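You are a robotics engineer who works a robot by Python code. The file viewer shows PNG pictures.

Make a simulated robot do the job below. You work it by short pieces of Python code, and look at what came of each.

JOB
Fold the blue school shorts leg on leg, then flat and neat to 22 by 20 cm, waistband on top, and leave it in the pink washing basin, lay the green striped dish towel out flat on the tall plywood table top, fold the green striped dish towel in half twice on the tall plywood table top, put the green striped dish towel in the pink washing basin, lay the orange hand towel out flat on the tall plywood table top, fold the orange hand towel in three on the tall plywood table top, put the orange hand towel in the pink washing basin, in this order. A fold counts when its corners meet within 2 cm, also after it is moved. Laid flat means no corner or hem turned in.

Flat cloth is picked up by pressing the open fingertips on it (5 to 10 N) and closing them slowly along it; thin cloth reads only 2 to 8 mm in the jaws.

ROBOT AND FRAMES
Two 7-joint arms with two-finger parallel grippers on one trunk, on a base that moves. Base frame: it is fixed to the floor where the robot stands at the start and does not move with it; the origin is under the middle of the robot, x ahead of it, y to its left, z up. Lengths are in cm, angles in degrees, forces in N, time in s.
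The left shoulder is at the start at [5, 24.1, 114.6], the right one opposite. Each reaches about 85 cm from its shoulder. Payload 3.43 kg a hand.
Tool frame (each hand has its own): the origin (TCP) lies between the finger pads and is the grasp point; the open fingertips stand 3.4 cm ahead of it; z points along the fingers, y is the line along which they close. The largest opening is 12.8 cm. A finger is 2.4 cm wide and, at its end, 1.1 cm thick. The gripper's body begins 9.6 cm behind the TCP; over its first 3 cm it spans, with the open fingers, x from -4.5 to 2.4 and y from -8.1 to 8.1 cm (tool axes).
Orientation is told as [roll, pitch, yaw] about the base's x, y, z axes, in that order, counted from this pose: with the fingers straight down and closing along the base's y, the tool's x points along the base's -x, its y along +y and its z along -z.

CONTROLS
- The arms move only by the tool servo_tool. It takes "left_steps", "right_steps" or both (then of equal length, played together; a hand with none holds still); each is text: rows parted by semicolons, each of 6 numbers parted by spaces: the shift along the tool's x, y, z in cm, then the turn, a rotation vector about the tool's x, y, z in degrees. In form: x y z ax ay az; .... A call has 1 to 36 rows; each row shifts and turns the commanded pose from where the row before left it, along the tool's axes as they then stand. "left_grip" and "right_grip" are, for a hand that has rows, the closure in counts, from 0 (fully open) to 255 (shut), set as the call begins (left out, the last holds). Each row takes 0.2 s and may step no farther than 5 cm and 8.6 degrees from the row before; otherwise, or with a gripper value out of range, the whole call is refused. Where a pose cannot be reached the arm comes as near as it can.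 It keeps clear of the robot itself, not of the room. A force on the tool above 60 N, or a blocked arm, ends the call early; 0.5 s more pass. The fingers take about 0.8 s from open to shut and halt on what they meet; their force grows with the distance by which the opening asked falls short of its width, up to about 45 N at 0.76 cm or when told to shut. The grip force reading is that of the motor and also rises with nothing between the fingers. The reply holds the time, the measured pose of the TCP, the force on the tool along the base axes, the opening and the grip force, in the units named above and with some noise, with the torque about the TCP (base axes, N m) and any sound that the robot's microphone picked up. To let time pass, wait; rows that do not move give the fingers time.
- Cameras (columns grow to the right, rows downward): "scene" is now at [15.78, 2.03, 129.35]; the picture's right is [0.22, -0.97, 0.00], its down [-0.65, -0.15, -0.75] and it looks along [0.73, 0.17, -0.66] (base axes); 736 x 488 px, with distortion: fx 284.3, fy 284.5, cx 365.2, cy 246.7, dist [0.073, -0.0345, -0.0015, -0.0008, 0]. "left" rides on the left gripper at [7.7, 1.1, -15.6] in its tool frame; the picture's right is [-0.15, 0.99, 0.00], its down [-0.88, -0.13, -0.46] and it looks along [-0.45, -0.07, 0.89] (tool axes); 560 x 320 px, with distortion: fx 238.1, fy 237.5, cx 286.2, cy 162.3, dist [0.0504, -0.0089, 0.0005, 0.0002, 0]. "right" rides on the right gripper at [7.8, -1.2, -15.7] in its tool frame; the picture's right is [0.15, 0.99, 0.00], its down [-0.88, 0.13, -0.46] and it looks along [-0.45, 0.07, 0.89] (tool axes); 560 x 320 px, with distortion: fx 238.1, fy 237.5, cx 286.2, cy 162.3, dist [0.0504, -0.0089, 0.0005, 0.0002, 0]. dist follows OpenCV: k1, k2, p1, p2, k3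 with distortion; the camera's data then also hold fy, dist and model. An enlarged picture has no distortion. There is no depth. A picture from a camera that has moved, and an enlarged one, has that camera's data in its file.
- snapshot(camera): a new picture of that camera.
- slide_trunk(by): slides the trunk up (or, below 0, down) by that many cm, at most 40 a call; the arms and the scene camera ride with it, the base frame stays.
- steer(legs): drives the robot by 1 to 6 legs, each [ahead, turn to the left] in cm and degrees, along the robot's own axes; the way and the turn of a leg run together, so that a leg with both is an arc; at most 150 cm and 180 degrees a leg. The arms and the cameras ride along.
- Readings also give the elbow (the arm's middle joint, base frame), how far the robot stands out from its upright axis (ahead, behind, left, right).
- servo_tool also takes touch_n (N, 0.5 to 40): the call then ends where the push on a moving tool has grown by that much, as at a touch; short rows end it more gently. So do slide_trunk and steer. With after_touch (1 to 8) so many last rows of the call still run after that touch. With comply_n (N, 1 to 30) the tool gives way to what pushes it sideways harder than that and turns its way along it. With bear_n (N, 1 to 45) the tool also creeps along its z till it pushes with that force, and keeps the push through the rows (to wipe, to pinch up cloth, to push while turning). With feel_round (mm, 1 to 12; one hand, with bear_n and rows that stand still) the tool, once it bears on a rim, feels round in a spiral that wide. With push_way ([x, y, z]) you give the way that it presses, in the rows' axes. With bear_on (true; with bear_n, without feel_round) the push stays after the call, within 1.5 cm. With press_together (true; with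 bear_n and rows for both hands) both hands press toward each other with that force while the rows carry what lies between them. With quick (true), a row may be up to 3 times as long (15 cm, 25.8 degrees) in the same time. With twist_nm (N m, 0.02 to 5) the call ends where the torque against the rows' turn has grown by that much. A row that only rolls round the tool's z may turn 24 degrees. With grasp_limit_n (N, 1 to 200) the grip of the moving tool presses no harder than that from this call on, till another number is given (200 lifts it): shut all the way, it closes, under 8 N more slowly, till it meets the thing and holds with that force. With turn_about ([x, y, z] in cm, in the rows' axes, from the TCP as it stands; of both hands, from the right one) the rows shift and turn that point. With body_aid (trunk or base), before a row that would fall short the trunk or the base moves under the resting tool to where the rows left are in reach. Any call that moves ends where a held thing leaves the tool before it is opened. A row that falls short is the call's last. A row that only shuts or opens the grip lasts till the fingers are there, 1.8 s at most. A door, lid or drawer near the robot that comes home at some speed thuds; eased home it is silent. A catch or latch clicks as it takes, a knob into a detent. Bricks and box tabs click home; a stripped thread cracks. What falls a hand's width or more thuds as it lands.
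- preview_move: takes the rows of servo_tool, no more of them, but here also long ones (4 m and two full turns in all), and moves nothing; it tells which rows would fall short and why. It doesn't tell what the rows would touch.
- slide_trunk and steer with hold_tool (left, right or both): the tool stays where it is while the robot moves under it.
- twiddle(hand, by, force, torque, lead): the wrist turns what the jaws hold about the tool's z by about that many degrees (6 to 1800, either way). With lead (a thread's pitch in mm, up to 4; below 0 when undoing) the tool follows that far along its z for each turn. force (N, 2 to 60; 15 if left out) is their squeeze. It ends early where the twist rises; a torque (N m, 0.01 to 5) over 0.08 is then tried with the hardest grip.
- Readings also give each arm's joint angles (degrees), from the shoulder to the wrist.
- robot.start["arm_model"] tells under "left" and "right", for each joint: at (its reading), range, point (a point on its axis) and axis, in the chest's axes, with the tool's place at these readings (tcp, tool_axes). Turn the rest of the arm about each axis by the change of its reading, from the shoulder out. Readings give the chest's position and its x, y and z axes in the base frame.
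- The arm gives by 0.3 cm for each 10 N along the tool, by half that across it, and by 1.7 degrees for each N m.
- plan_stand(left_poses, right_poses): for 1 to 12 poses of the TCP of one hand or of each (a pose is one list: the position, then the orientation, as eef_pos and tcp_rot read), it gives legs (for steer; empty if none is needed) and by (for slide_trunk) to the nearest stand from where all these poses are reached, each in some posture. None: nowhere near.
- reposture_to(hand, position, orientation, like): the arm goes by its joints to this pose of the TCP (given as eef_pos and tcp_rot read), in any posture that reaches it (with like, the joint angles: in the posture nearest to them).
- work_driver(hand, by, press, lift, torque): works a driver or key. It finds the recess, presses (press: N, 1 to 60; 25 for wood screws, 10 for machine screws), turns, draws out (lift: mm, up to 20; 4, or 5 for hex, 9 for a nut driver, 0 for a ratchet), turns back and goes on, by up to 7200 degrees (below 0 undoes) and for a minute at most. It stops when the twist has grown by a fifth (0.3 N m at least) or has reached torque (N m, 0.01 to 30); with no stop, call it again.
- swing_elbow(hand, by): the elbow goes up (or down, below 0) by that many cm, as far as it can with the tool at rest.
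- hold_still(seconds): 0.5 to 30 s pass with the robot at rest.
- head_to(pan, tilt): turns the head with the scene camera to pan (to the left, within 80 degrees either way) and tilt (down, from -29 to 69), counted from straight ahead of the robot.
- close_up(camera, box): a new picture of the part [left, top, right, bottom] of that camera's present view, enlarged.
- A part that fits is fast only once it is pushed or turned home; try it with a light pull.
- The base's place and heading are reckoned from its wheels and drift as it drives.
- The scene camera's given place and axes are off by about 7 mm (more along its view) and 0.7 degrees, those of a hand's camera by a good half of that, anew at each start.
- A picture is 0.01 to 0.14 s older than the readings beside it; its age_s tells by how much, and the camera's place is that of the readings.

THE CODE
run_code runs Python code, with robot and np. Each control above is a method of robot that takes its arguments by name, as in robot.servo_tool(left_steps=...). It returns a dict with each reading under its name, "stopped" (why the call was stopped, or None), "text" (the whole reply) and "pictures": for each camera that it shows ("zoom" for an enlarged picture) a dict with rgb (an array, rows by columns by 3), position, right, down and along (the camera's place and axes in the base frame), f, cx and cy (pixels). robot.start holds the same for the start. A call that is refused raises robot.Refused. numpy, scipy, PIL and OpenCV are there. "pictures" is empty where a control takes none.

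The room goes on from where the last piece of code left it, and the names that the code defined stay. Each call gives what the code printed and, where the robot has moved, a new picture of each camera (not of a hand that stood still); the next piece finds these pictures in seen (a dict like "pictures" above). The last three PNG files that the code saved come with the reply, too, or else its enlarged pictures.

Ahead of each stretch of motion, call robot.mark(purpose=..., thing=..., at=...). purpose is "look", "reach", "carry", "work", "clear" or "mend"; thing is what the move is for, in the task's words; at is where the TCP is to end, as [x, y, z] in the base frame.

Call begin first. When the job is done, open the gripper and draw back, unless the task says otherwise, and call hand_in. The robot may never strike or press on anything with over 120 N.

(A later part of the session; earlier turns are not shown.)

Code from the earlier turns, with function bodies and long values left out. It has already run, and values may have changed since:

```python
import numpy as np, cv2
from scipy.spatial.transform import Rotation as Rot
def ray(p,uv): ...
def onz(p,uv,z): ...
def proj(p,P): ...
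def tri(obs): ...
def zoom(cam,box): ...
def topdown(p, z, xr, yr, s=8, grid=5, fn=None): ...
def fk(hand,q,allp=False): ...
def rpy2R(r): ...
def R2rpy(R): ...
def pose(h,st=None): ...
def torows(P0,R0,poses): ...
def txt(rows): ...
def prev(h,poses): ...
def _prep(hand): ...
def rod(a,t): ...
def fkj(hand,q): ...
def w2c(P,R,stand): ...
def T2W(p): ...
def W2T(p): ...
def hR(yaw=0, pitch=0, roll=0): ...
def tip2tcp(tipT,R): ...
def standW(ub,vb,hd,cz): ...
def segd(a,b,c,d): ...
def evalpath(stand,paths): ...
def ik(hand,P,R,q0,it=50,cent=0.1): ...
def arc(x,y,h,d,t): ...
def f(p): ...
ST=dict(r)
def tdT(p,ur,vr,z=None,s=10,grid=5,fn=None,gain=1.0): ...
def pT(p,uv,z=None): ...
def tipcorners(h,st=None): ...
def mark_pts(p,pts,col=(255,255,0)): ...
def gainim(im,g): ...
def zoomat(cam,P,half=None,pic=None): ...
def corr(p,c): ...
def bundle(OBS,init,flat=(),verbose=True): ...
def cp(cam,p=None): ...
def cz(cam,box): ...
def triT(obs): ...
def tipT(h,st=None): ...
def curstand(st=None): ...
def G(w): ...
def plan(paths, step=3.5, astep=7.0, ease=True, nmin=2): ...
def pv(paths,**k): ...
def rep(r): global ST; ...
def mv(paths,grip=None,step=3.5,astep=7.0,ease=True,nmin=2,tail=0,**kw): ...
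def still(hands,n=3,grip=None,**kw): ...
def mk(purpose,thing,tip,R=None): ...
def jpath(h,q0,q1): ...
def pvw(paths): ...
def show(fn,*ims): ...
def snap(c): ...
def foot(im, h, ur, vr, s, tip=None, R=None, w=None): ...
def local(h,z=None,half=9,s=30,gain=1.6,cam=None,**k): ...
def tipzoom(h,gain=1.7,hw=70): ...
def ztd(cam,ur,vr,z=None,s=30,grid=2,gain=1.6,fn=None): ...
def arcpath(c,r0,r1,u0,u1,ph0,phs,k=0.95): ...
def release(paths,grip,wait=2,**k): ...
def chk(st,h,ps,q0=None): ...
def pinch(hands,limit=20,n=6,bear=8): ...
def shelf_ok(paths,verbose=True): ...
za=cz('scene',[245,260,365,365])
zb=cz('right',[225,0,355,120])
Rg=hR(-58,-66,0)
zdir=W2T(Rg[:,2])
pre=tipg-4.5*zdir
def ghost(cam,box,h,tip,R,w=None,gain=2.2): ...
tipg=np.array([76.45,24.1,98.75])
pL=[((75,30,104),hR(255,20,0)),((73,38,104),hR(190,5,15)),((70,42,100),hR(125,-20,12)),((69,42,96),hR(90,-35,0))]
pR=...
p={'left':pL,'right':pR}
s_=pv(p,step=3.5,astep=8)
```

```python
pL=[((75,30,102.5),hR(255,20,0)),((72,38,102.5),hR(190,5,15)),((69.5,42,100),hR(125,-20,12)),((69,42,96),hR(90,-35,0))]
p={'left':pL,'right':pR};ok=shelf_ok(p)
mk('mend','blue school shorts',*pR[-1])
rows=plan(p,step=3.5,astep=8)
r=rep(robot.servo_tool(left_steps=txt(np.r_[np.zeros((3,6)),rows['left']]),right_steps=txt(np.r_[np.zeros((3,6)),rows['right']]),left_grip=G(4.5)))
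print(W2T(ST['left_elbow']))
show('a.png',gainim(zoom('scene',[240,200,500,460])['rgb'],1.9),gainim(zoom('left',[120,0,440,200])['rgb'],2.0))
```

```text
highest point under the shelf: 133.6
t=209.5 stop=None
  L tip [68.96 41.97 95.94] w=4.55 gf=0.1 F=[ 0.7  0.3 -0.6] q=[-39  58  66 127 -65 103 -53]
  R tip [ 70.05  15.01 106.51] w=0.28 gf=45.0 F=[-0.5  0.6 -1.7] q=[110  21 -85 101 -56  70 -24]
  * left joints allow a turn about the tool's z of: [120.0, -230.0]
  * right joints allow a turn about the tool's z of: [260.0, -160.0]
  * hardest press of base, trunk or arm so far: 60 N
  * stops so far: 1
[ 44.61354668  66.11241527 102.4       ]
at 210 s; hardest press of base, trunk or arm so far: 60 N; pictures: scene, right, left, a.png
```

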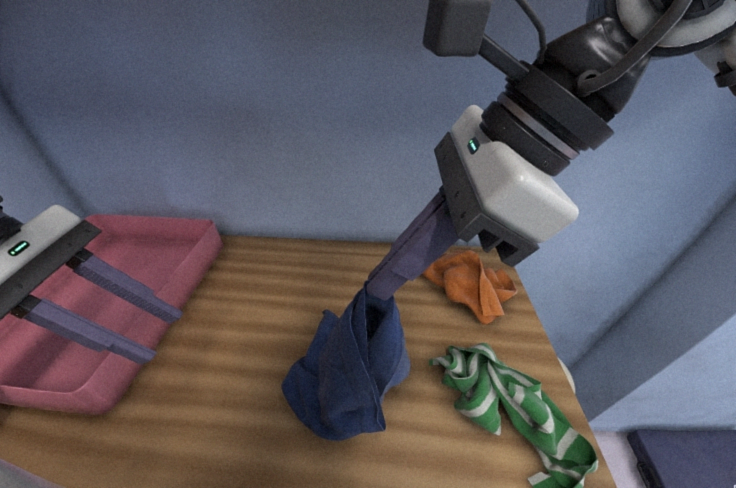

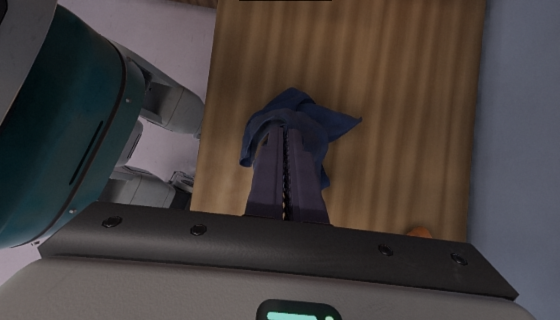

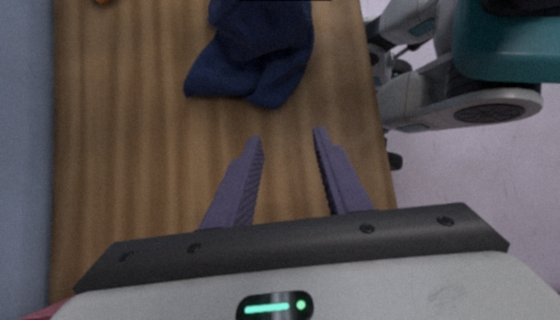

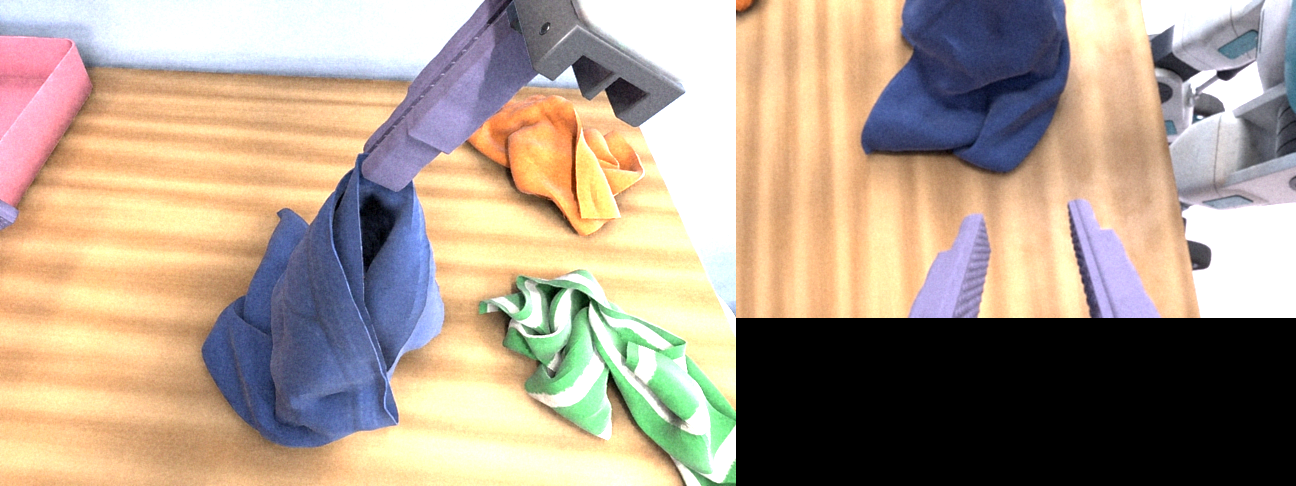

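```python
za=cz('scene',[300,350,430,450]);zb=cz('right',[215,85,345,185])
show('a.png',gainim(za['rgb'],2.3),gainim(zb['rgb'],2.4))
```

```text
at 210 s; hardest press of base, trunk or arm so far: 60 N; pictures: a.png
```

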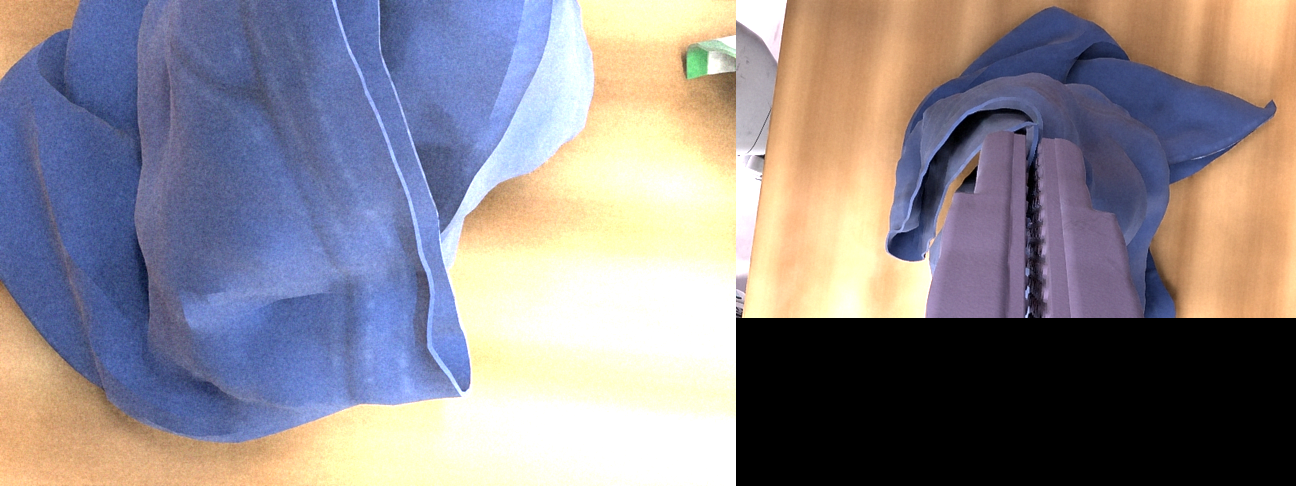

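```python
print('B',triT([(za,(466,394)),(zb,(168,260))]))
print('kink',triT([(za,(429,345)),(zb,(152,234))]))
S=snap('scene')
for z in (80,82,84): print(z,pT(za,[(466,394),(360,404),(429,345),(350,280),(418,230)],z))
```

```text
B (array([64.42, 12.84, 82.2 ]), array([0., 0.]))
kink (array([63.98, 14.02, 87.28]), array([0.04, 0.04]))
80 [[65.08 12.74 80.  ]
 [64.58 15.93 80.  ]
 [66.34 13.91 80.  ]
 [68.03 16.51 80.  ]
 [69.72 14.41 80.  ]]
82 [[64.49 12.83 82.  ]
 [64.01 15.89 82.  ]
 [65.69 13.96 82.  ]
 [67.32 16.45 82.  ]
 [68.93 14.43 82.  ]]
84 [[63.89 12.92 84.  ]
 [63.43 15.85 84.  ]
 [65.05 14.   84.  ]
 [66.6  16.39 84.  ]
 [68.15 14.45 84.  ]]
at 210 s; hardest press of base, trunk or arm so far: 60 N; pictures: none, as the robot has not moved
```

```python
def spin(R,a): return R@Rot.from_euler('z',a,degrees=True).as_matrix()
Rr=hR(-90,-30,0)
pR=[((69.5,14,108.5),spin(Rr,75)),((69,13,110),spin(Rr,150))]
pL=[((68.5,39,93),hR(98,-52,0)),((68,35,89),hR(105,-68,0))]
p={'left':pL,'right':pR}
s_=pv(p,step=3.5,astep=8);print(s_);shelf_ok(p)
print(chk(curstand(),'left',pL+[((73,18,86),hR(105,-70,0))],np.array(ST['left_joint angles'])))
```

```text
20 rows: every row is in reach
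highest point under the shelf: 135.3
[[-41  42  61 128 -65  94 -60   0   0]
 [-40  22  51 127 -68  88 -72   0   0]
 [-25  21  14 132 -96  66 -58   0   0]]
at 210 s; hardest press of base, trunk or arm so far: 60 N; pictures: scene
```

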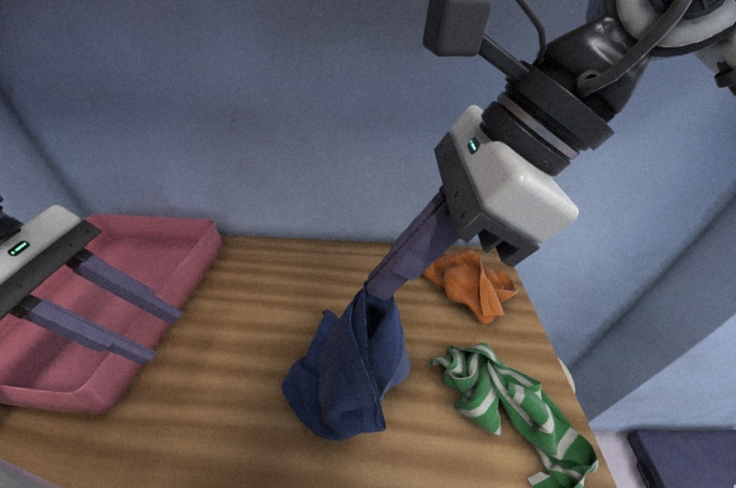

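```python
mk('mend','blue school shorts',*pL[-1])
mv(p,step=3.5,astep=8)
print(W2T(ST['left_elbow']))
show('a.png',gainim(zoom('scene',[240,220,500,460])['rgb'],1.9),gainim(zoom('left',[140,0,440,200])['rgb'],2.2))
```

```text
t=214.6 stop=None
  L tip [67.94 35.06 89.02] w=4.55 gf=0.0 F=[0.2 0.6 0.4] q=[-40  22  51 127 -69  88 -71]
  R tip [ 68.94  12.92 110.02] w=0.28 gf=44.5 F=[-0.5 -0.8 -2.1] q=[ 139   21 -112  102  -25   59  105]
  * left joints allow a turn about the tool's z of: [100.0, -260.0]
  * right joints allow a turn about the tool's z of: [100.0, -310.0]
  * hardest press of base, trunk or arm so far: 60 N
  * stops so far: 1
[32.6331156  54.59203025 92.        ]
at 216 s; hardest press of base, trunk or arm so far: 60 N; pictures: scene, right, left, a.png
```

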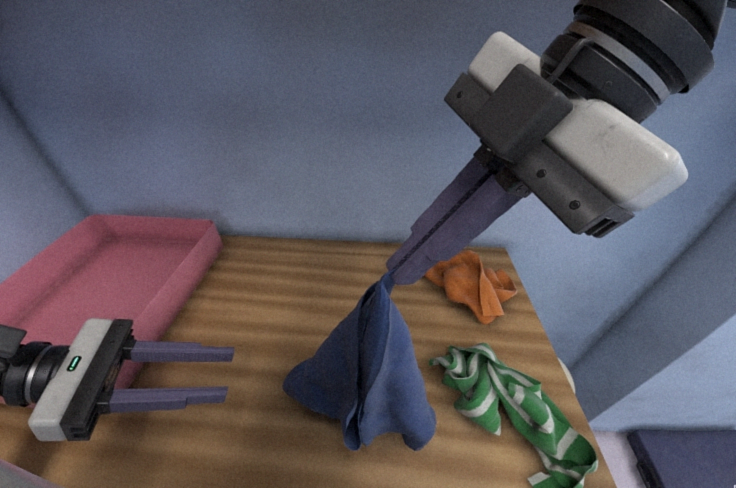

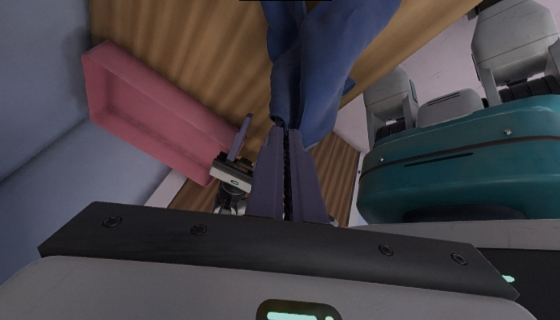

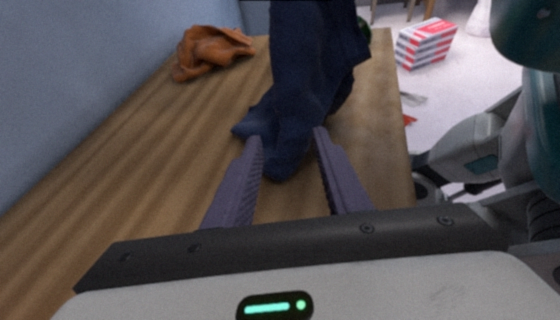

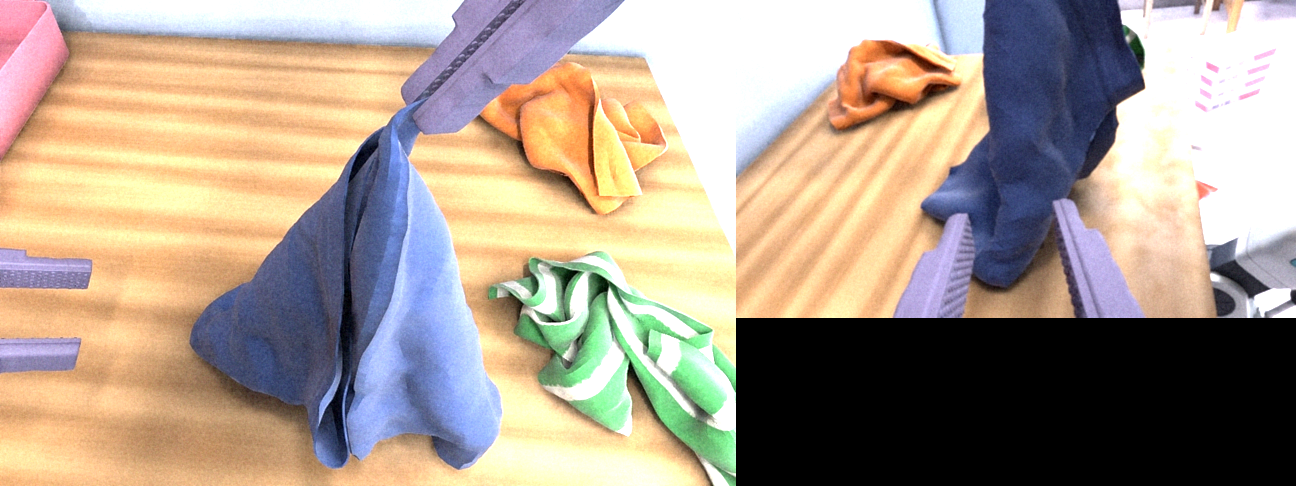

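```python
pR=[((73,13,109.5),spin(hR(-90,-38,0),172)),((77.5,13,109),spin(hR(-90,-45,0),195))]
p={'right':pR}
s_=pv(p,step=2,astep=6);print(s_);ok=shelf_ok(p)
print(chk(curstand(),'right',pR,np.array(ST['right_joint angles'])))
if 'every row' in s_ and ok:
    mk('mend','blue school shorts',*pR[-1])
    mv(p,step=2,astep=6)
    za=cz('scene',[260,220,480,440]);zb=cz('left',[140,0,440,200])
    show('a.png',gainim(za['rgb'],1.9),gainim(zb['rgb'],2.4))
```

```text
9 rows: every row is in reach
highest point under the shelf: 137.3
[[ 128   24 -108   96  -28   58  123    0    0]
 [ 122   22 -111   87  -22   57  135    0    0]]
at 216 s; hardest press of base, trunk or arm so far: 60 N; pictures: scene
```

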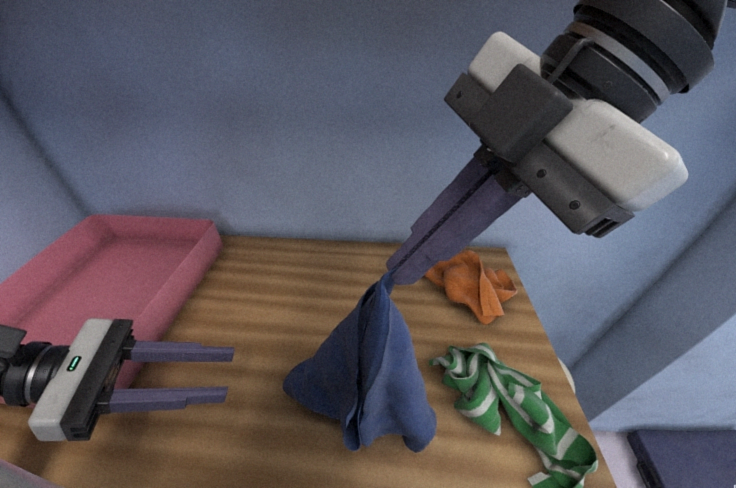

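```python
pR=[((69.5,13,109.5),spin(hR(-90,-43,0),165)),((77.5,13,109),spin(hR(-90,-48,0),197))]
p={'right':pR}
s_=pv(p,step=2,astep=6);print(s_);ok=shelf_ok(p)
if 'every row' in s_ and ok:
    mk('mend','blue school shorts',*pR[-1])
    mv(p,step=2,astep=6)
    za=cz('scene',[260,220,480,440]);zb=cz('left',[140,0,440,200])
    show('a.png',gainim(za['rgb'],1.9),gainim(zb['rgb'],2.4))
```

```text
10 rows: every row is in reach
highest point under the shelf: 133.6
t=218.6 stop=None
  L tip [67.94 35.08 89.03] w=4.55 gf=0.1 F=[-0.2  0.3  0.3] q=[-40  22  52 127 -69  88 -71]
  R tip [ 77.51  13.13 108.96] w=0.28 gf=45.1 F=[-3.5 -1.7 -2.9] q=[ 127   21 -119   88  -10   54  127]
  * right joints allow a turn about the tool's z of: [70.0, -330.0]
  * hardest press of base, trunk or arm so far: 60 N
  * stops so far: 1
at 220 s; hardest press of base, trunk or arm so far: 60 N; pictures: scene, right, a.png
```

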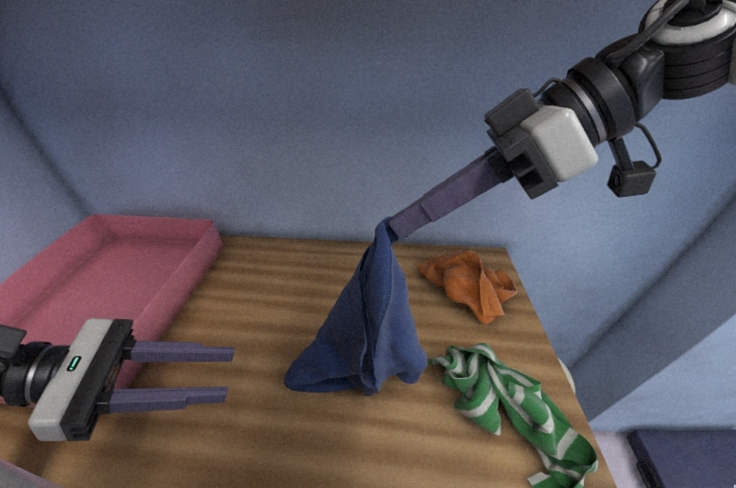

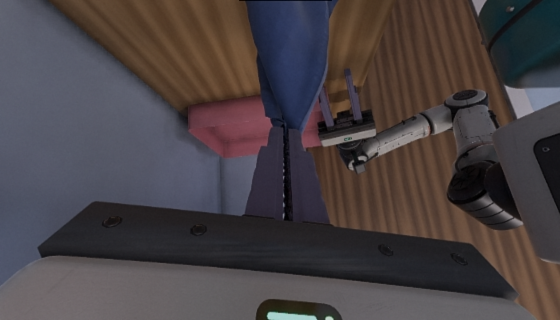

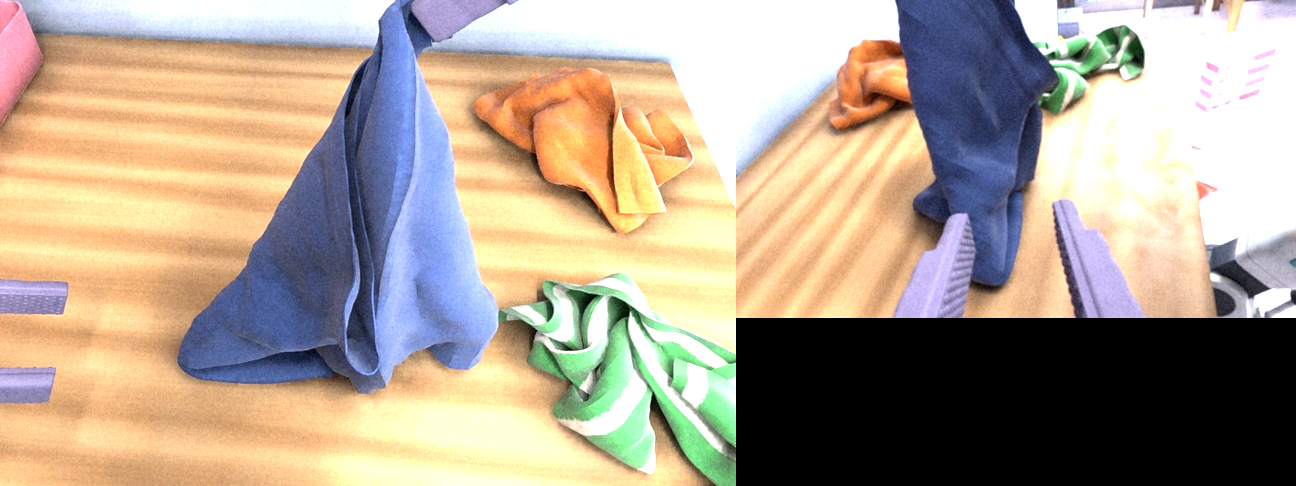

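```python
za=cz('scene',[325,340,425,406]);zb=cz('left',[255,10,350,100])
show('a.png',gainim(za['rgb'],2.3),gainim(zb['rgb'],3.0))
```

```text
at 220 s; hardest press of base, trunk or arm so far: 60 N; pictures: a.png
```

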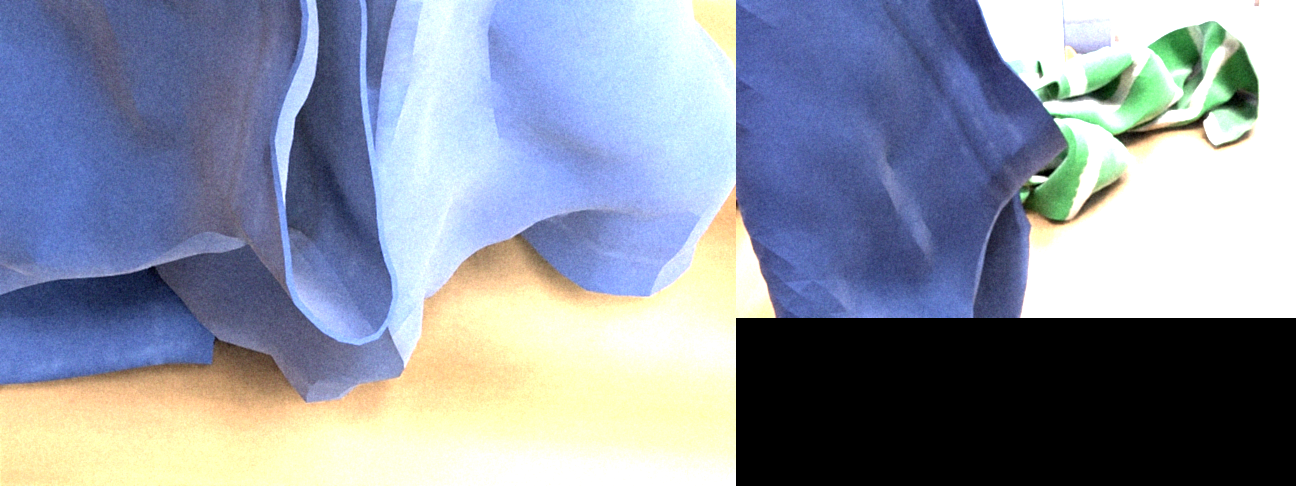

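```python
print('B tip',triT([(za,(366,343)),(zb,(331,148))]))
print('B seam',triT([(za,(246,245)),(zb,(277,198))]))
print('edge up',triT([(za,(275,150)),(zb,(285,70))]))
for yaw,pit in ((135,-60),(150,-55),(135,-45),(160,-45),(180,-40)):
    R_=hR(yaw,pit,0);zd=W2T(R_[:,2]);t=np.array([73,15.3,85])
    print(yaw,pit,zd.round(2),pv({'left':[(t-9*zd,R_),(t,R_)]})[:150])
```

```text
B tip (array([68.12, 14.6 , 87.13]), array([0.13, 0.13]))
B seam (array([70.09, 17.16, 86.46]), array([0.23, 0.23]))
edge up (array([69.62, 16.52, 91.12]), array([0.37, 0.37]))
135 -60 [ 0.61 -0.61 -0.5 ] 8 rows: left hand would fall short: row 3, 4, 5, 6 (row 3: joint 4 at its end (1 is at the shoulder); short by 3.3 cm and 7.0 degrees; the last pose i
150 -55 [ 0.71 -0.41 -0.57] 11 rows: left hand would fall short: row 3, 4, 5, 6, 7, 8, 9 (row 3: joint 4 at its end (1 is at the shoulder); short by 2.1 cm and 5.0 degrees; no cl
135 -45 [ 0.5  -0.5  -0.71] 9 rows: left hand would fall short: row 3, 4, 5, 6, 7 (row 3: joint 4 at its end (1 is at the shoulder); short by 3.5 cm and 7.0 degrees; the last pos
160 -45 [ 0.66 -0.24 -0.71] 13 rows: left hand would fall short: row 3, 4, 5, 6, 7, 8, 9, 10 (row 3: joint 4 at its end (1 is at the shoulder); short by 2.1 cm and 5.0 degrees; t
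180 -40 [ 0.64 -0.   -0.77] 15 rows: left hand would fall short: row 3, 4, 5, 6, 7, 8, 9, 10, 11, 12 (row 3: joint 4 at its end (1 is at the shoulder); short by 2.6 cm and 6.0 de
at 220 s; hardest press of base, trunk or arm so far: 60 N; pictures: scene
```

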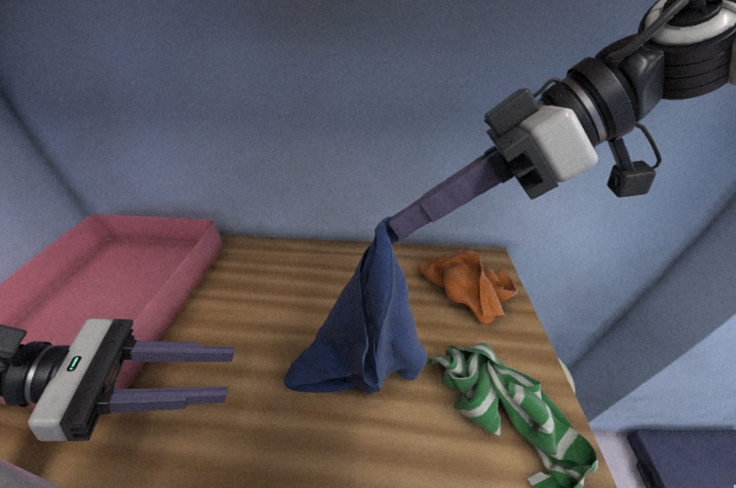

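```python
st=standW(20,17.6,0,114.6)
print(chk(st,'right',[(tipT('right'),pose('right')[1])],np.array(ST['right_joint angles'])))
print(chk(st,'left',[(tipT('left'),pose('left')[1]),((63,19,91),hR(150,-55)),((69.8,15.5,86.3),hR(150,-55))],np.array(ST['left_joint angles'])))
mk('mend','blue school shorts',tipT('left'),pose('left')[1])
rep(robot.steer(legs=[[-14.5,15.6]],hold_tool='both'))
rep(robot.head_to(pan=2,tilt=42))
print(curstand(),W2T([*curstand()[:2],0]),W2T(ST['left_elbow']))
```

```text
[[ 114   30 -111   64  -25   69  130    0    0]]
[[  13   42   -4   98  -75   75  -65    0    0]
 [  83   37 -105  142 -164   75   88    0    0]
 [  87   28 -112  123 -164   62   93    0    1]]
t=224.4 stop=None
  L tip [68.09 35.02 88.97] w=4.55 gf=0.0 F=[-1.7 -0.  -1.4] q=[ 13  36   1  98 -81  82 -64]
  R tip [ 77.67  13.04 108.96] w=0.28 gf=44.9 F=[-3.1 -1.7 -3. ] q=[ 120   27 -124   63  -13   68  124]
  * hardest press of base, trunk or arm so far: 60 N
  * stops so far: 1
t=225.9 stop=None
  L tip [68.07 35.04 88.98] w=4.55 gf=0.0 F=[-1.7  0.1 -1.4] q=[ 13  36   1  98 -81  82 -64]
  R tip [ 77.66  13.05 108.97] w=0.28 gf=44.5 F=[-3.1 -1.7 -2.8] q=[ 120   27 -124   63  -13   68  124]
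  * hardest press of base, trunk or arm so far: 60 N
  * stops so far: 1
(17.31, 20.35, np.float64(8.771863444534386), 114.4) [20.18898687 17.4975258   0.        ] [32.81144945 59.72410556 90.4       ]
at 226 s; hardest press of base, trunk or arm so far: 60 N; pictures: scene
```

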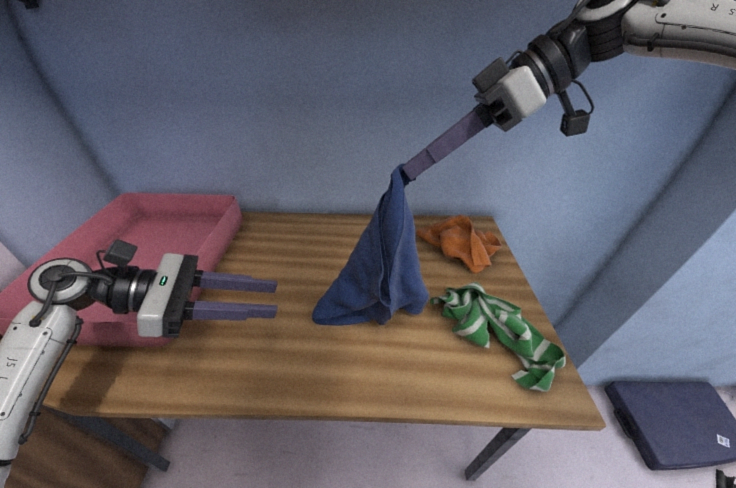

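```python
za=cz('scene',[345,265,425,318]);zb=cz('left',[255,10,350,100])
show('a.png',gainim(za['rgb'],2.3),gainim(zb['rgb'],3.0))
for yaw,pit in ((135,-60),(145,-62),(150,-70),(160,-75),(150,-55),(-30,55)):
    R_=hR(yaw,pit,0);zd=W2T(R_[:,2]);t=np.array([70,15.5,86.8])
    print(yaw,pit,zd.round(2),pv({'left':[(t-9*zd,R_),(t,R_)]})[:170])
```

```text
135 -60 [ 0.61 -0.61 -0.5 ] 8 rows: every row is in reach
145 -62 [ 0.72 -0.51 -0.47] 10 rows: every row is in reach
150 -70 [ 0.81 -0.47 -0.34] 10 rows: every row is in reach
160 -75 [ 0.91 -0.33 -0.26] 12 rows: every row is in reach
150 -55 [ 0.71 -0.41 -0.57] 11 rows: every row is in reach
-30 55 [ 0.71 -0.41 -0.57] 27 rows: left hand would fall short: row 26 (row 26: joint 5 at its end (1 is at the shoulder); short by 0.4 cm and 0.0 degrees; another posture of the arm reaches the la
at 226 s; hardest press of base, trunk or arm so far: 60 N; pictures: scene, a.png
```

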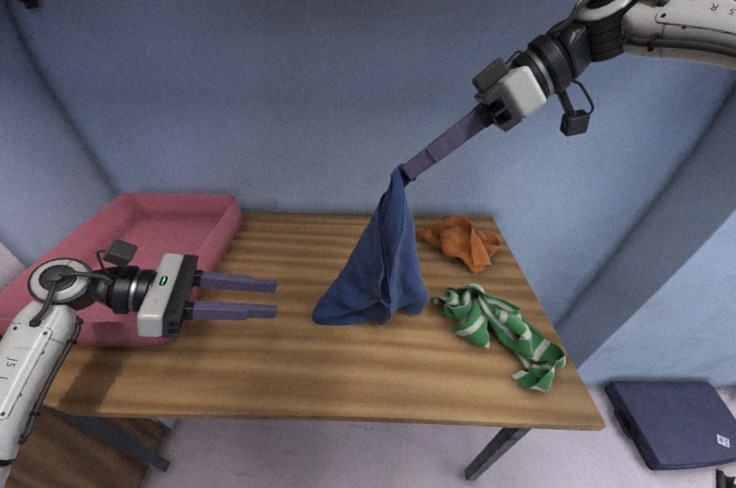

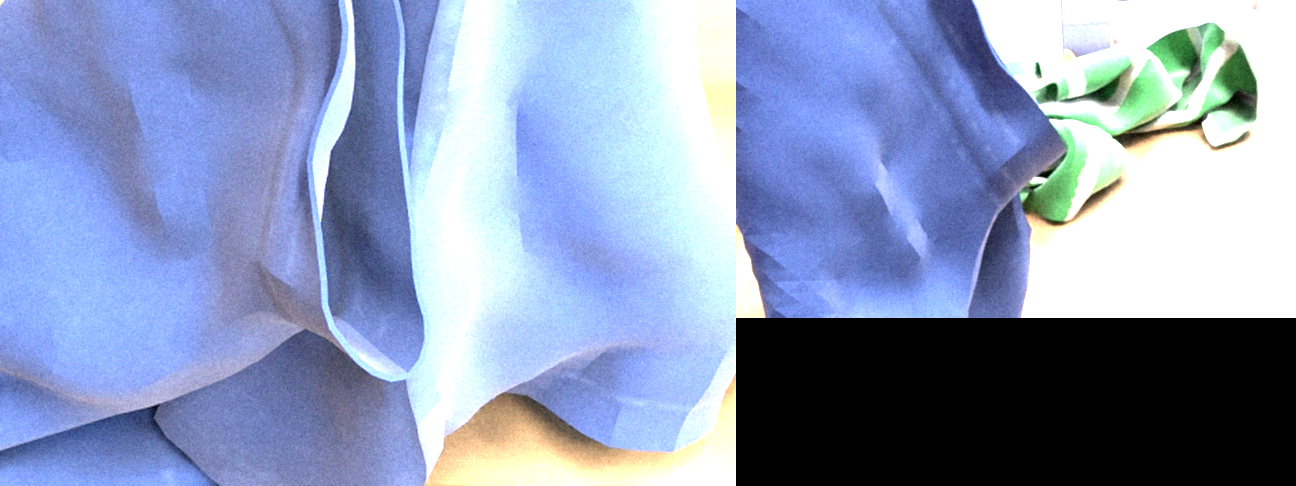

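```python
B1,_=triT([(za,(398,380)),(zb,(331,148))]);print('B tip',B1,_)
print('left kink',triT([(za,(330,320)),(zb,(318,118))]),'seam',triT([(za,(306,329)),(zb,(277,198))]))
Rg=hR(158,-68,0);zd=W2T(Rg[:,2]);tipg=B1+[0.6,0.45,1.2]+2.8*zd;print(zd,tipg)
p={'left':[((62,24,90.5),hR(135,-68,0)),(tipg-8*zd,Rg)]}
s_=pv({'left':p['left']+[(tipg,Rg)]});print(s_)
if 'every row' in s_:
    mk('mend','blue school shorts',tipg,Rg)
    mv(p,grip={'left':5.0},step=3)
    show('a.png',ghost('scene',[335,255,435,321],'left',tipg,Rg),ghost('left',[210,50,370,190],'left',tipg,Rg,gain=2.6))
```

```text
B tip [68.16 14.97 87.34] [0.1 0.1]
left kink (array([68.32, 16.36, 89.11]), array([0., 0.])) seam (array([70.19, 16.75, 86.23]), array([0.12, 0.12]))
[ 0.8596699  -0.34732919 -0.37460659] [71.16707572 14.44747828 87.49110154]
11 rows: every row is in reach
t=230.9 stop=None
  L tip [64.27 17.2  90.43] w=5.05 gf=0.1 F=[-1.4  1.   2.7] q=[  65   29 -104  137  -12  -89  -89]
  R tip [ 77.65  13.07 108.97] w=0.28 gf=45.2 F=[-2.  -2.7 -2.2] q=[ 120   27 -124   63  -13   68  124]
  * left joints allow a turn about the tool's z of: [150.0, -200.0]
  * hardest press of base, trunk or arm so far: 60 N
  * stops so far: 1
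at 231 s; hardest press of base, trunk or arm so far: 60 N; pictures: scene, left, a.png
```

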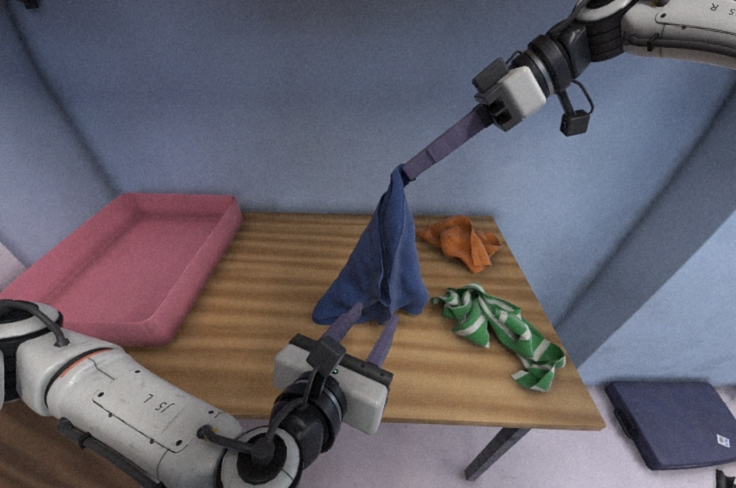

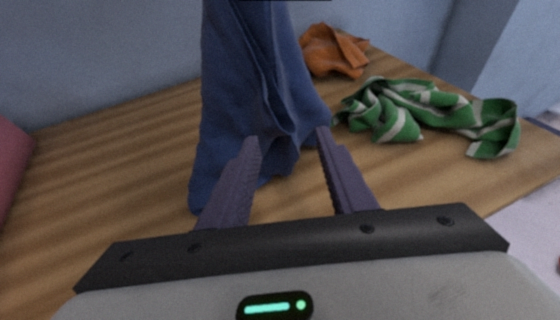

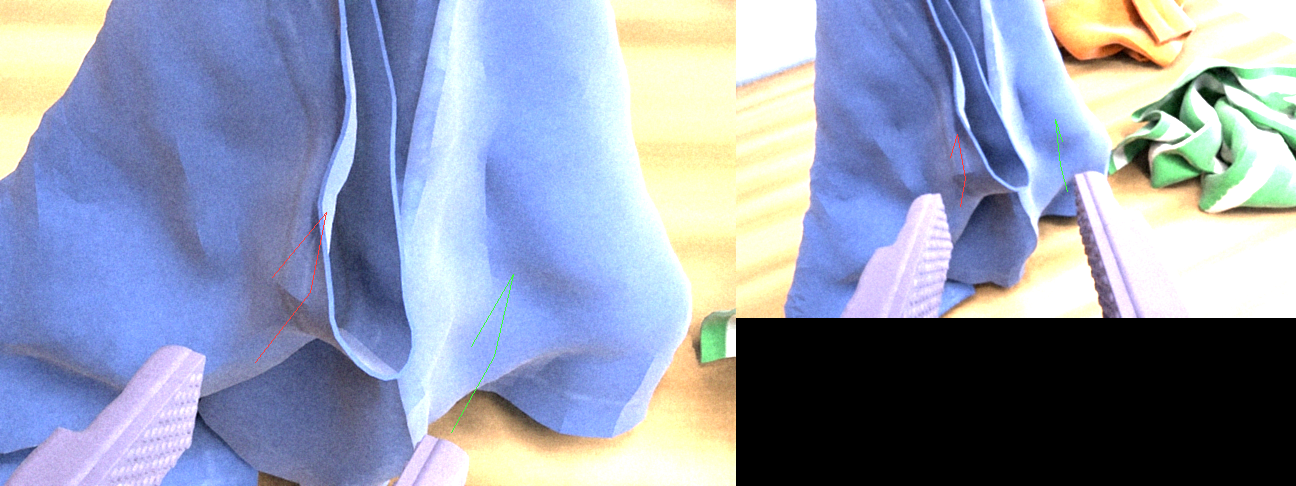

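```python
za=cz('scene',[335,255,435,321]);zb=cz('left',[210,50,370,190])
print('B',triT([(za,(395,378)),(zb,(283,190))]))
print('left wall',triT([(za,(332,325)),(zb,(250,168))]),triT([(za,(322,200)),(zb,(221,112))]))
for a in ((413,445),(405,400),(420,200),(435,100)):
    pts=[T2W(pT(za,a,z)[0]) for z in (80,83,86,89,92,95)]
    print(a,[(int(z),int(W2T(P_)[0]),tuple(proj(zb,P_)[0].round().astype(int))) for z,P_ in zip((80,83,86,89,92,95),pts)])
show('a.png',gainim(za['rgb'],1.9),gainim(zb['rgb'],2.2))
```

```text
B (array([69.18, 14.88, 86.33]), array([0.11, 0.11]))
left wall (array([68.52, 16.57, 89.13]), array([0.07, 0.07])) (array([70.76, 16.81, 91.03]), array([0.02, 0.02]))
(413, 445) [(80, 71, (np.int64(295), np.int64(237))), (83, 69, (np.int64(302), np.int64(227))), (86, 67, (np.int64(311), np.int64(214))), (89, 65, (np.int64(323), np.int64(197))), (92, 63, (np.int64(339), np.int64(174))), (95, 60, (np.int64(362), np.int64(141)))]
(405, 400) [(80, 73, (np.int64(282), np.int64(223))), (83, 70, (np.int64(288), np.int64(212))), (86, 68, (np.int64(296), np.int64(199))), (89, 66, (np.int64(306), np.int64(182))), (92, 64, (np.int64(320), np.int64(158))), (95, 61, (np.int64(341), np.int64(125)))]
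(420, 200) [(80, 80, (np.int64(246), np.int64(156))), (83, 78, (np.int64(250), np.int64(144))), (86, 75, (np.int64(255), np.int64(129))), (89, 72, (np.int64(261), np.int64(109))), (92, 70, (np.int64(269), np.int64(84))), (95, 67, (np.int64(281), np.int64(48)))]
(435, 100) [(80, 85, (np.int64(232), np.int64(123))), (83, 82, (np.int64(235), np.int64(110))), (86, 79, (np.int64(239), np.int64(95))), (89, 76, (np.int64(243), np.int64(75))), (92, 73, (np.int64(250), np.int64(49))), (95, 70, (np.int64(258), np.int64(13)))]
at 231 s; hardest press of base, trunk or arm so far: 60 N; pictures: a.png
```

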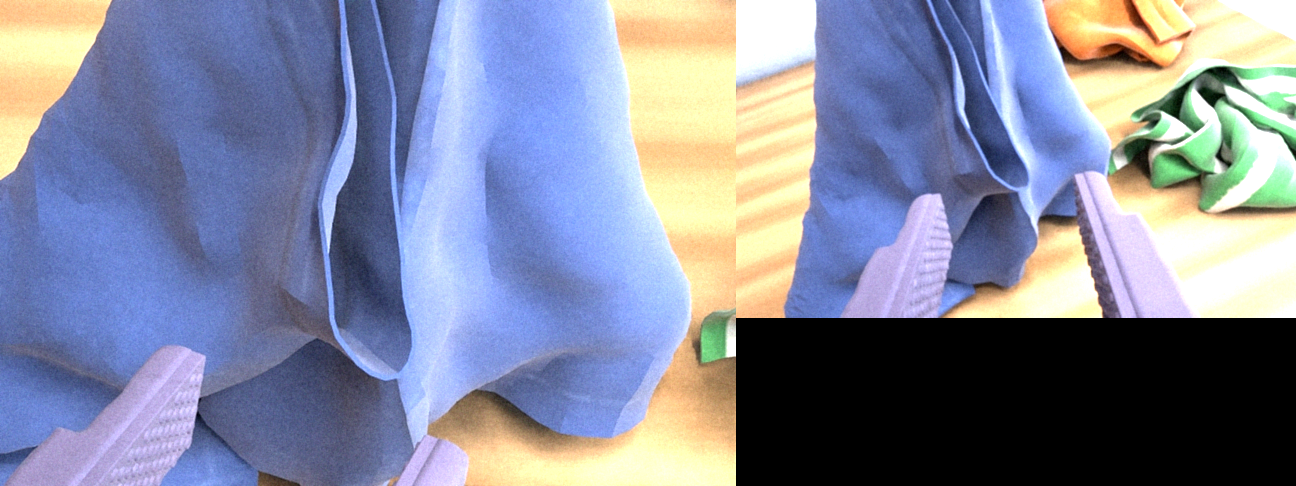

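```python
tipg=np.array([70.6,15.45,87.9])
mk('mend','blue school shorts',tipg,Rg)
mv({'left':[(tipg-4*zd,Rg),(tipg,Rg)]},grip={'left':4.6},step=1.5)
a=tipzoom('left',hw=80,gain=2.4)
still(['left'],n=3,grip={'left':0},grasp_limit_n=35)
show('a.png',a,tipzoom('left',hw=80,gain=2.4));show('b.png',gainim(zoom('scene',[335,255,435,330])['rgb'],2.0))
```

```text
t=232.4 stop=None
  L tip [70.57 15.42 87.97] w=4.65 gf=0.0 F=[-1.1  2.4  0.2] q=[  66   28 -102  124  -10  -76  -88]
  R tip [ 77.66  13.06 108.98] w=0.28 gf=44.9 F=[-2.  -2.7 -2.2] q=[ 120   27 -124   63  -13   68  124]
  * left joints allow a turn about the tool's z of: [140.0, -210.0]
  * hardest press of base, trunk or arm so far: 60 N
  * stops so far: 1
t=235.4 stop=None
  L tip [70.63 15.43 87.94] w=0.35 gf=44.9 F=[-1.1  2.5  0.2] q=[  66   28 -102  124  -10  -76  -88]
  R tip [ 77.66  13.05 108.97] w=0.28 gf=45.3 F=[-2.  -2.7 -2.3] q=[ 120   27 -124   63  -13   68  124]
  * left joints allow a turn about the tool's z of: [140.0, -210.0]
  * hardest press of base, trunk or arm so far: 60 N
  * stops so far: 1
at 235 s; hardest press of base, trunk or arm so far: 60 N; pictures: scene, left, a.png, b.png
```

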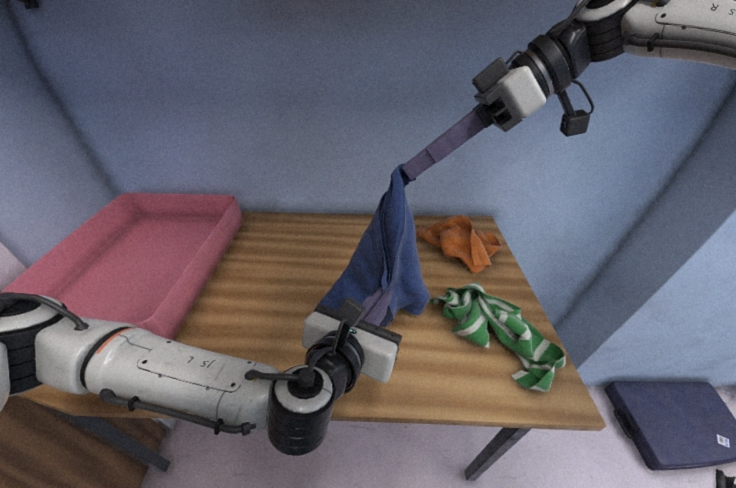

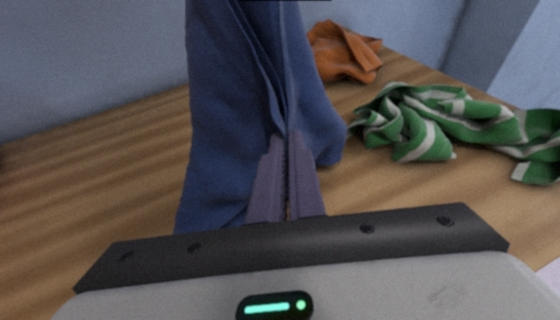

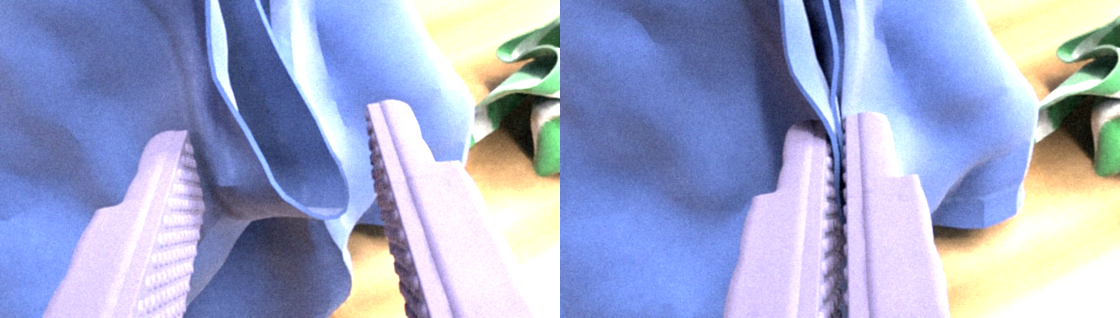

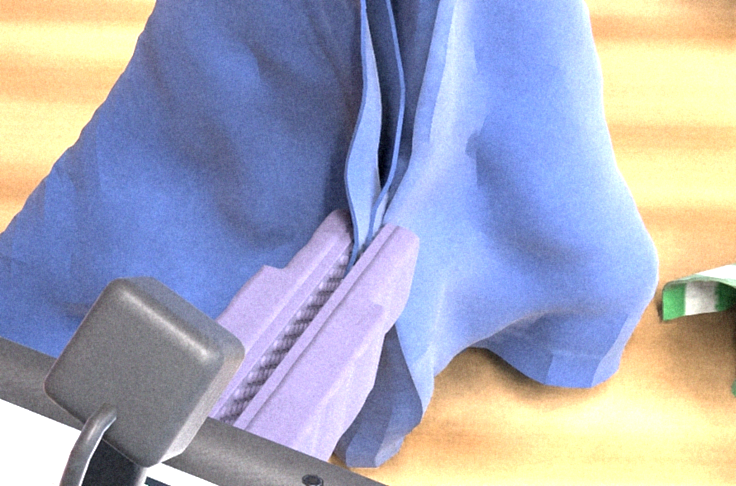

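```python
pL=[((68,22,92),hR(135,-58,0)),((64,32,103),hR(107,-42,0)),((60,41.3,113),hR(90,-35,0))]
pR=[((73,12,108),spin(hR(-90,-52,0),130)),((66,12.5,110),spin(hR(-90,-56,0),58)),((60,17.7,113),hR(-90,-60,0))]
p={'left':pL,'right':pR}
s_=pv(p,step=3,astep=8);print(s_);shelf_ok(p)
print(chk(curstand(),'left',pL,np.array(ST['left_joint angles'])));print(chk(curstand(),'right',pR,np.array(ST['right_joint angles'])))
```

```text
26 rows: left hand would fall short: row 15, 16, 17, 18, 19, 20, 21, 22, 23, 24, 25, 26 (row 15: joint 7 at its end (1 is at the shoulder); short by 2.0 cm and 6.0 degrees; another posture of the arm reaches the last pose; with body_aid the robot looks for a place from which the rows are in reach)
highest point under the shelf: 131.9
[[  87   57 -105  133   26  -37 -117    0    0]
 [  52   46  -20  125   89  -99 -172    2   18]
 [  72   48  -14  115  114 -115 -172    7   24]]
[[ 108   43 -100   81  -34   64   69    0    0]
 [  99   53  -83  100  -43   62   11    0    0]
 [  94   53  -71  113  -50   55  -31    0    0]]
at 235 s; hardest press of base, trunk or arm so far: 60 N; pictures: scene
```

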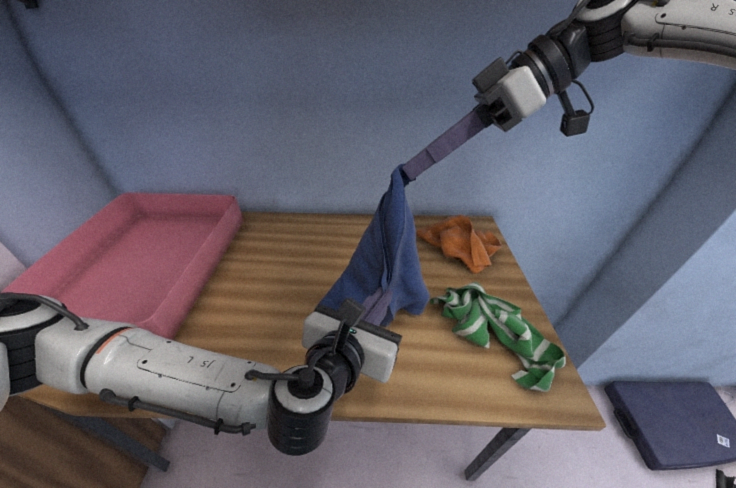

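```python
st=curstand();Rz=Rot.from_euler('z',st[2],degrees=True).as_matrix()
def fore(h,tip,R,q0):
    q,e,a,el=ik(h,*w2c(tip2tcp(tip,R),R,st),q0,cent=0.02);pt=fkj(h,q)[3];d=W2T(Rz@(pt[5]-pt[3]));return q,d/np.linalg.norm(d)
q=np.array(ST['left_joint angles']);print(fore('left',tipT('left'),pose('left')[1],q))
for name,mid in (('a',[((68,20,91),hR(130,-80,0)),((66,25,96),hR(112,-85,0)),((63,33,104),hR(100,-60,0))]),
                 ('b',[((68,20,91),hR(135,-88,0)),((66,25,96),hR(120,-95,0)),((63,33,104),hR(102,-65,0))]),
                 ('c',[((68,20,91),hR(125,-75,0)),((66,25,96),hR(100,-75,0)),((63,33,104),hR(92,-55,0))]),
                 ('d',[((68,20,91),hR(130,-90,0)),((66,25,96),hR(105,-100,0)),((63,33,104),hR(92,-65,0))])):
    pL=mid+[((60,41.3,113),hR(90,-38,0))]
    pR=[((74,12,108),spin(hR(-90,-51,0),150)),((70,11,108),spin(hR(-90,-54,0),100)),((65,13,110),spin(hR(-90,-57,0),50)),((60,17.7,113),hR(-90,-60,0))]
    print(name,pv({'left':pL,'right':pR},step=3,astep=8)[:200])
    qq=q
    for t,R_ in pL:
        qq,d=fore('left',t,R_,qq);print('   ',qq.round(),d.round(2),W2T(R_[:,2]).round(2))
```

```text
(array([  65.20491796,   28.26554333, -101.18566603,  123.77361171,   -9.73371576,  -75.60929721,  -89.23308142]), array([-0.10324113, -0.98521631, -0.1367117 ]))
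a 26 rows: every row is in reach
    [ 61.  58. -99. 125. -47. -23. -70.] [ 0.34 -0.88 -0.33] [ 0.63 -0.75 -0.17]
    [ 17.  59. -34. 116. -45.  29. -79.] [ 0.81 -0.59 -0.02] [ 0.37 -0.92 -0.09]
    [ 50.  72. -37. 113. -52.  64. -49.] [ 0.82 -0.49  0.29] [ 0.15 -0.85 -0.5 ]
    [ 84.  63. -43.  97. -55. 105. -40.] [ 0.66 -0.36  0.66] [-0.   -0.62 -0.79]
b 26 rows: every row is in reach
    [  57.   55. -102.  123.  -65.  -36.  -58.] [ 0.25 -0.89 -0.38] [ 0.71 -0.71 -0.03]
    [  66.   68. -105.  118. -122.  -33.    3.] [ 0.51 -0.71 -0.49] [ 0.5  -0.86  0.09]
    [ 127.   66. -147.  107. -164.  -48.   67.] [ 0.81 -0.42 -0.41] [ 0.19 -0.89 -0.42]
    [ 131.   41. -147.   59. -164. -107.   91.] [ 1.    0.04 -0.05] [-0.   -0.62 -0.79]
c 26 rows: every row is in reach
    [ 67.  59. -99. 124. -31. -14. -81.] [ 0.4  -0.86 -0.31] [ 0.55 -0.79 -0.26]
    [ 64.  66. -80. 108. -27.  37. -86.] [ 0.77 -0.61 -0.18] [ 0.17 -0.95 -0.26]
    [ 90.  72. -81. 106. -42.  67. -59.] [ 0.85 -0.51  0.16] [ 0.03 -0.82 -0.57]
    [109.  69. -77.  97. -46.  96. -48.] [ 0.76 -0.4   0.51] [-0.   -0.62 -0.79]
d 26 rows: every row is in reach
    [ 55.  56. -98. 119. -81. -30. -43.] [ 0.34 -0.85 -0.4 ] [ 0.64 -0.77 -0.  ]
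    [  76.   59. -116.  101. -141.  -52.   27.] [ 0.58 -0.56 -0.6 ] [ 0.25 -0.95  0.17]
    [ 125.   57. -147.   96. -164.  -63.   67.] [ 0.84 -0.33 -0.43] [ 0.03 -0.91 -0.42]
    [ 131.   41. -147.   59. -164. -107.   91.] [ 1.    0.04 -0.05] [-0.   -0.62 -0.79]
at 235 s; hardest press of base, trunk or arm so far: 60 N; pictures: scene
```

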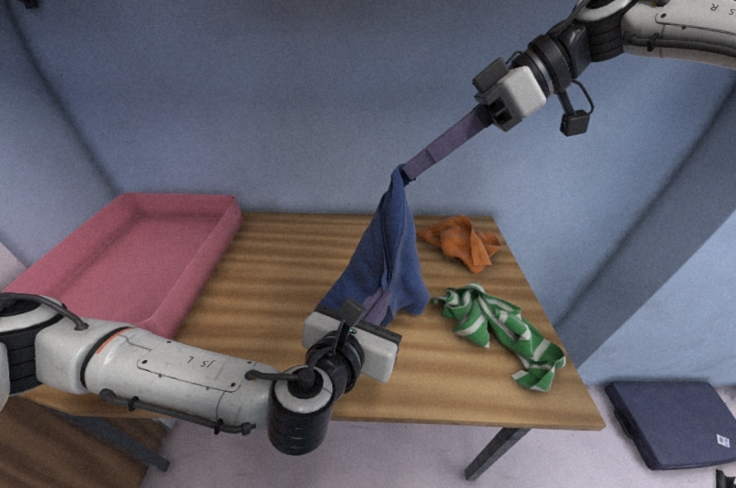

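```python
print(tipT('left'),tipT('right'),ST['left_width'],ST['right_width'])
pL=[((68,20,91),hR(125,-75,0)),((66,25,96),hR(100,-75,0)),((63,33,104),hR(92,-55,0)),((60,41.3,113),hR(90,-38,0))]
pR=[((74,12,108),spin(hR(-90,-51,0),150)),((70,11,108),spin(hR(-90,-54,0),100)),((65,13,110),spin(hR(-90,-57,0),50)),((60,17.7,113),hR(-90,-60,0))]
p={'left':pL,'right':pR}
s_=pv(p,step=3,astep=8);print(s_);ok=shelf_ok(p)
if 'every row' in s_ and ok:
    mk('mend','blue school shorts',*pL[-1])
    mv(p,step=3,astep=8)
    show('a.png',gainim(zoom('scene',[100,130,480,480])['rgb'],1.8))
```

```text
[70.63 15.43 87.94] [ 77.66  13.05 108.97] 0.35 0.28
26 rows: every row is in reach
highest point under the shelf: 131.9
t=241.1 stop=None
  L tip [ 59.85  41.23 113.1 ] w=0.35 gf=44.9 F=[-0.1 -1.2 -1.6] q=[104  69 -70  98 -48  98 -46]
  R tip [ 60.04  17.66 113.04] w=0.28 gf=45.0 F=[-1.7 -2.6 -2.5] q=[102  54 -81 113 -44  52 -36]
  * left joints allow a turn about the tool's z of: [130.0, -220.0]
  * right joints allow a turn about the tool's z of: [260.0, -150.0]
  * hardest press of base, trunk or arm so far: 60 N
  * stops so far: 1
at 242 s; hardest press of base, trunk or arm so far: 60 N; pictures: scene, right, left, a.png
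```

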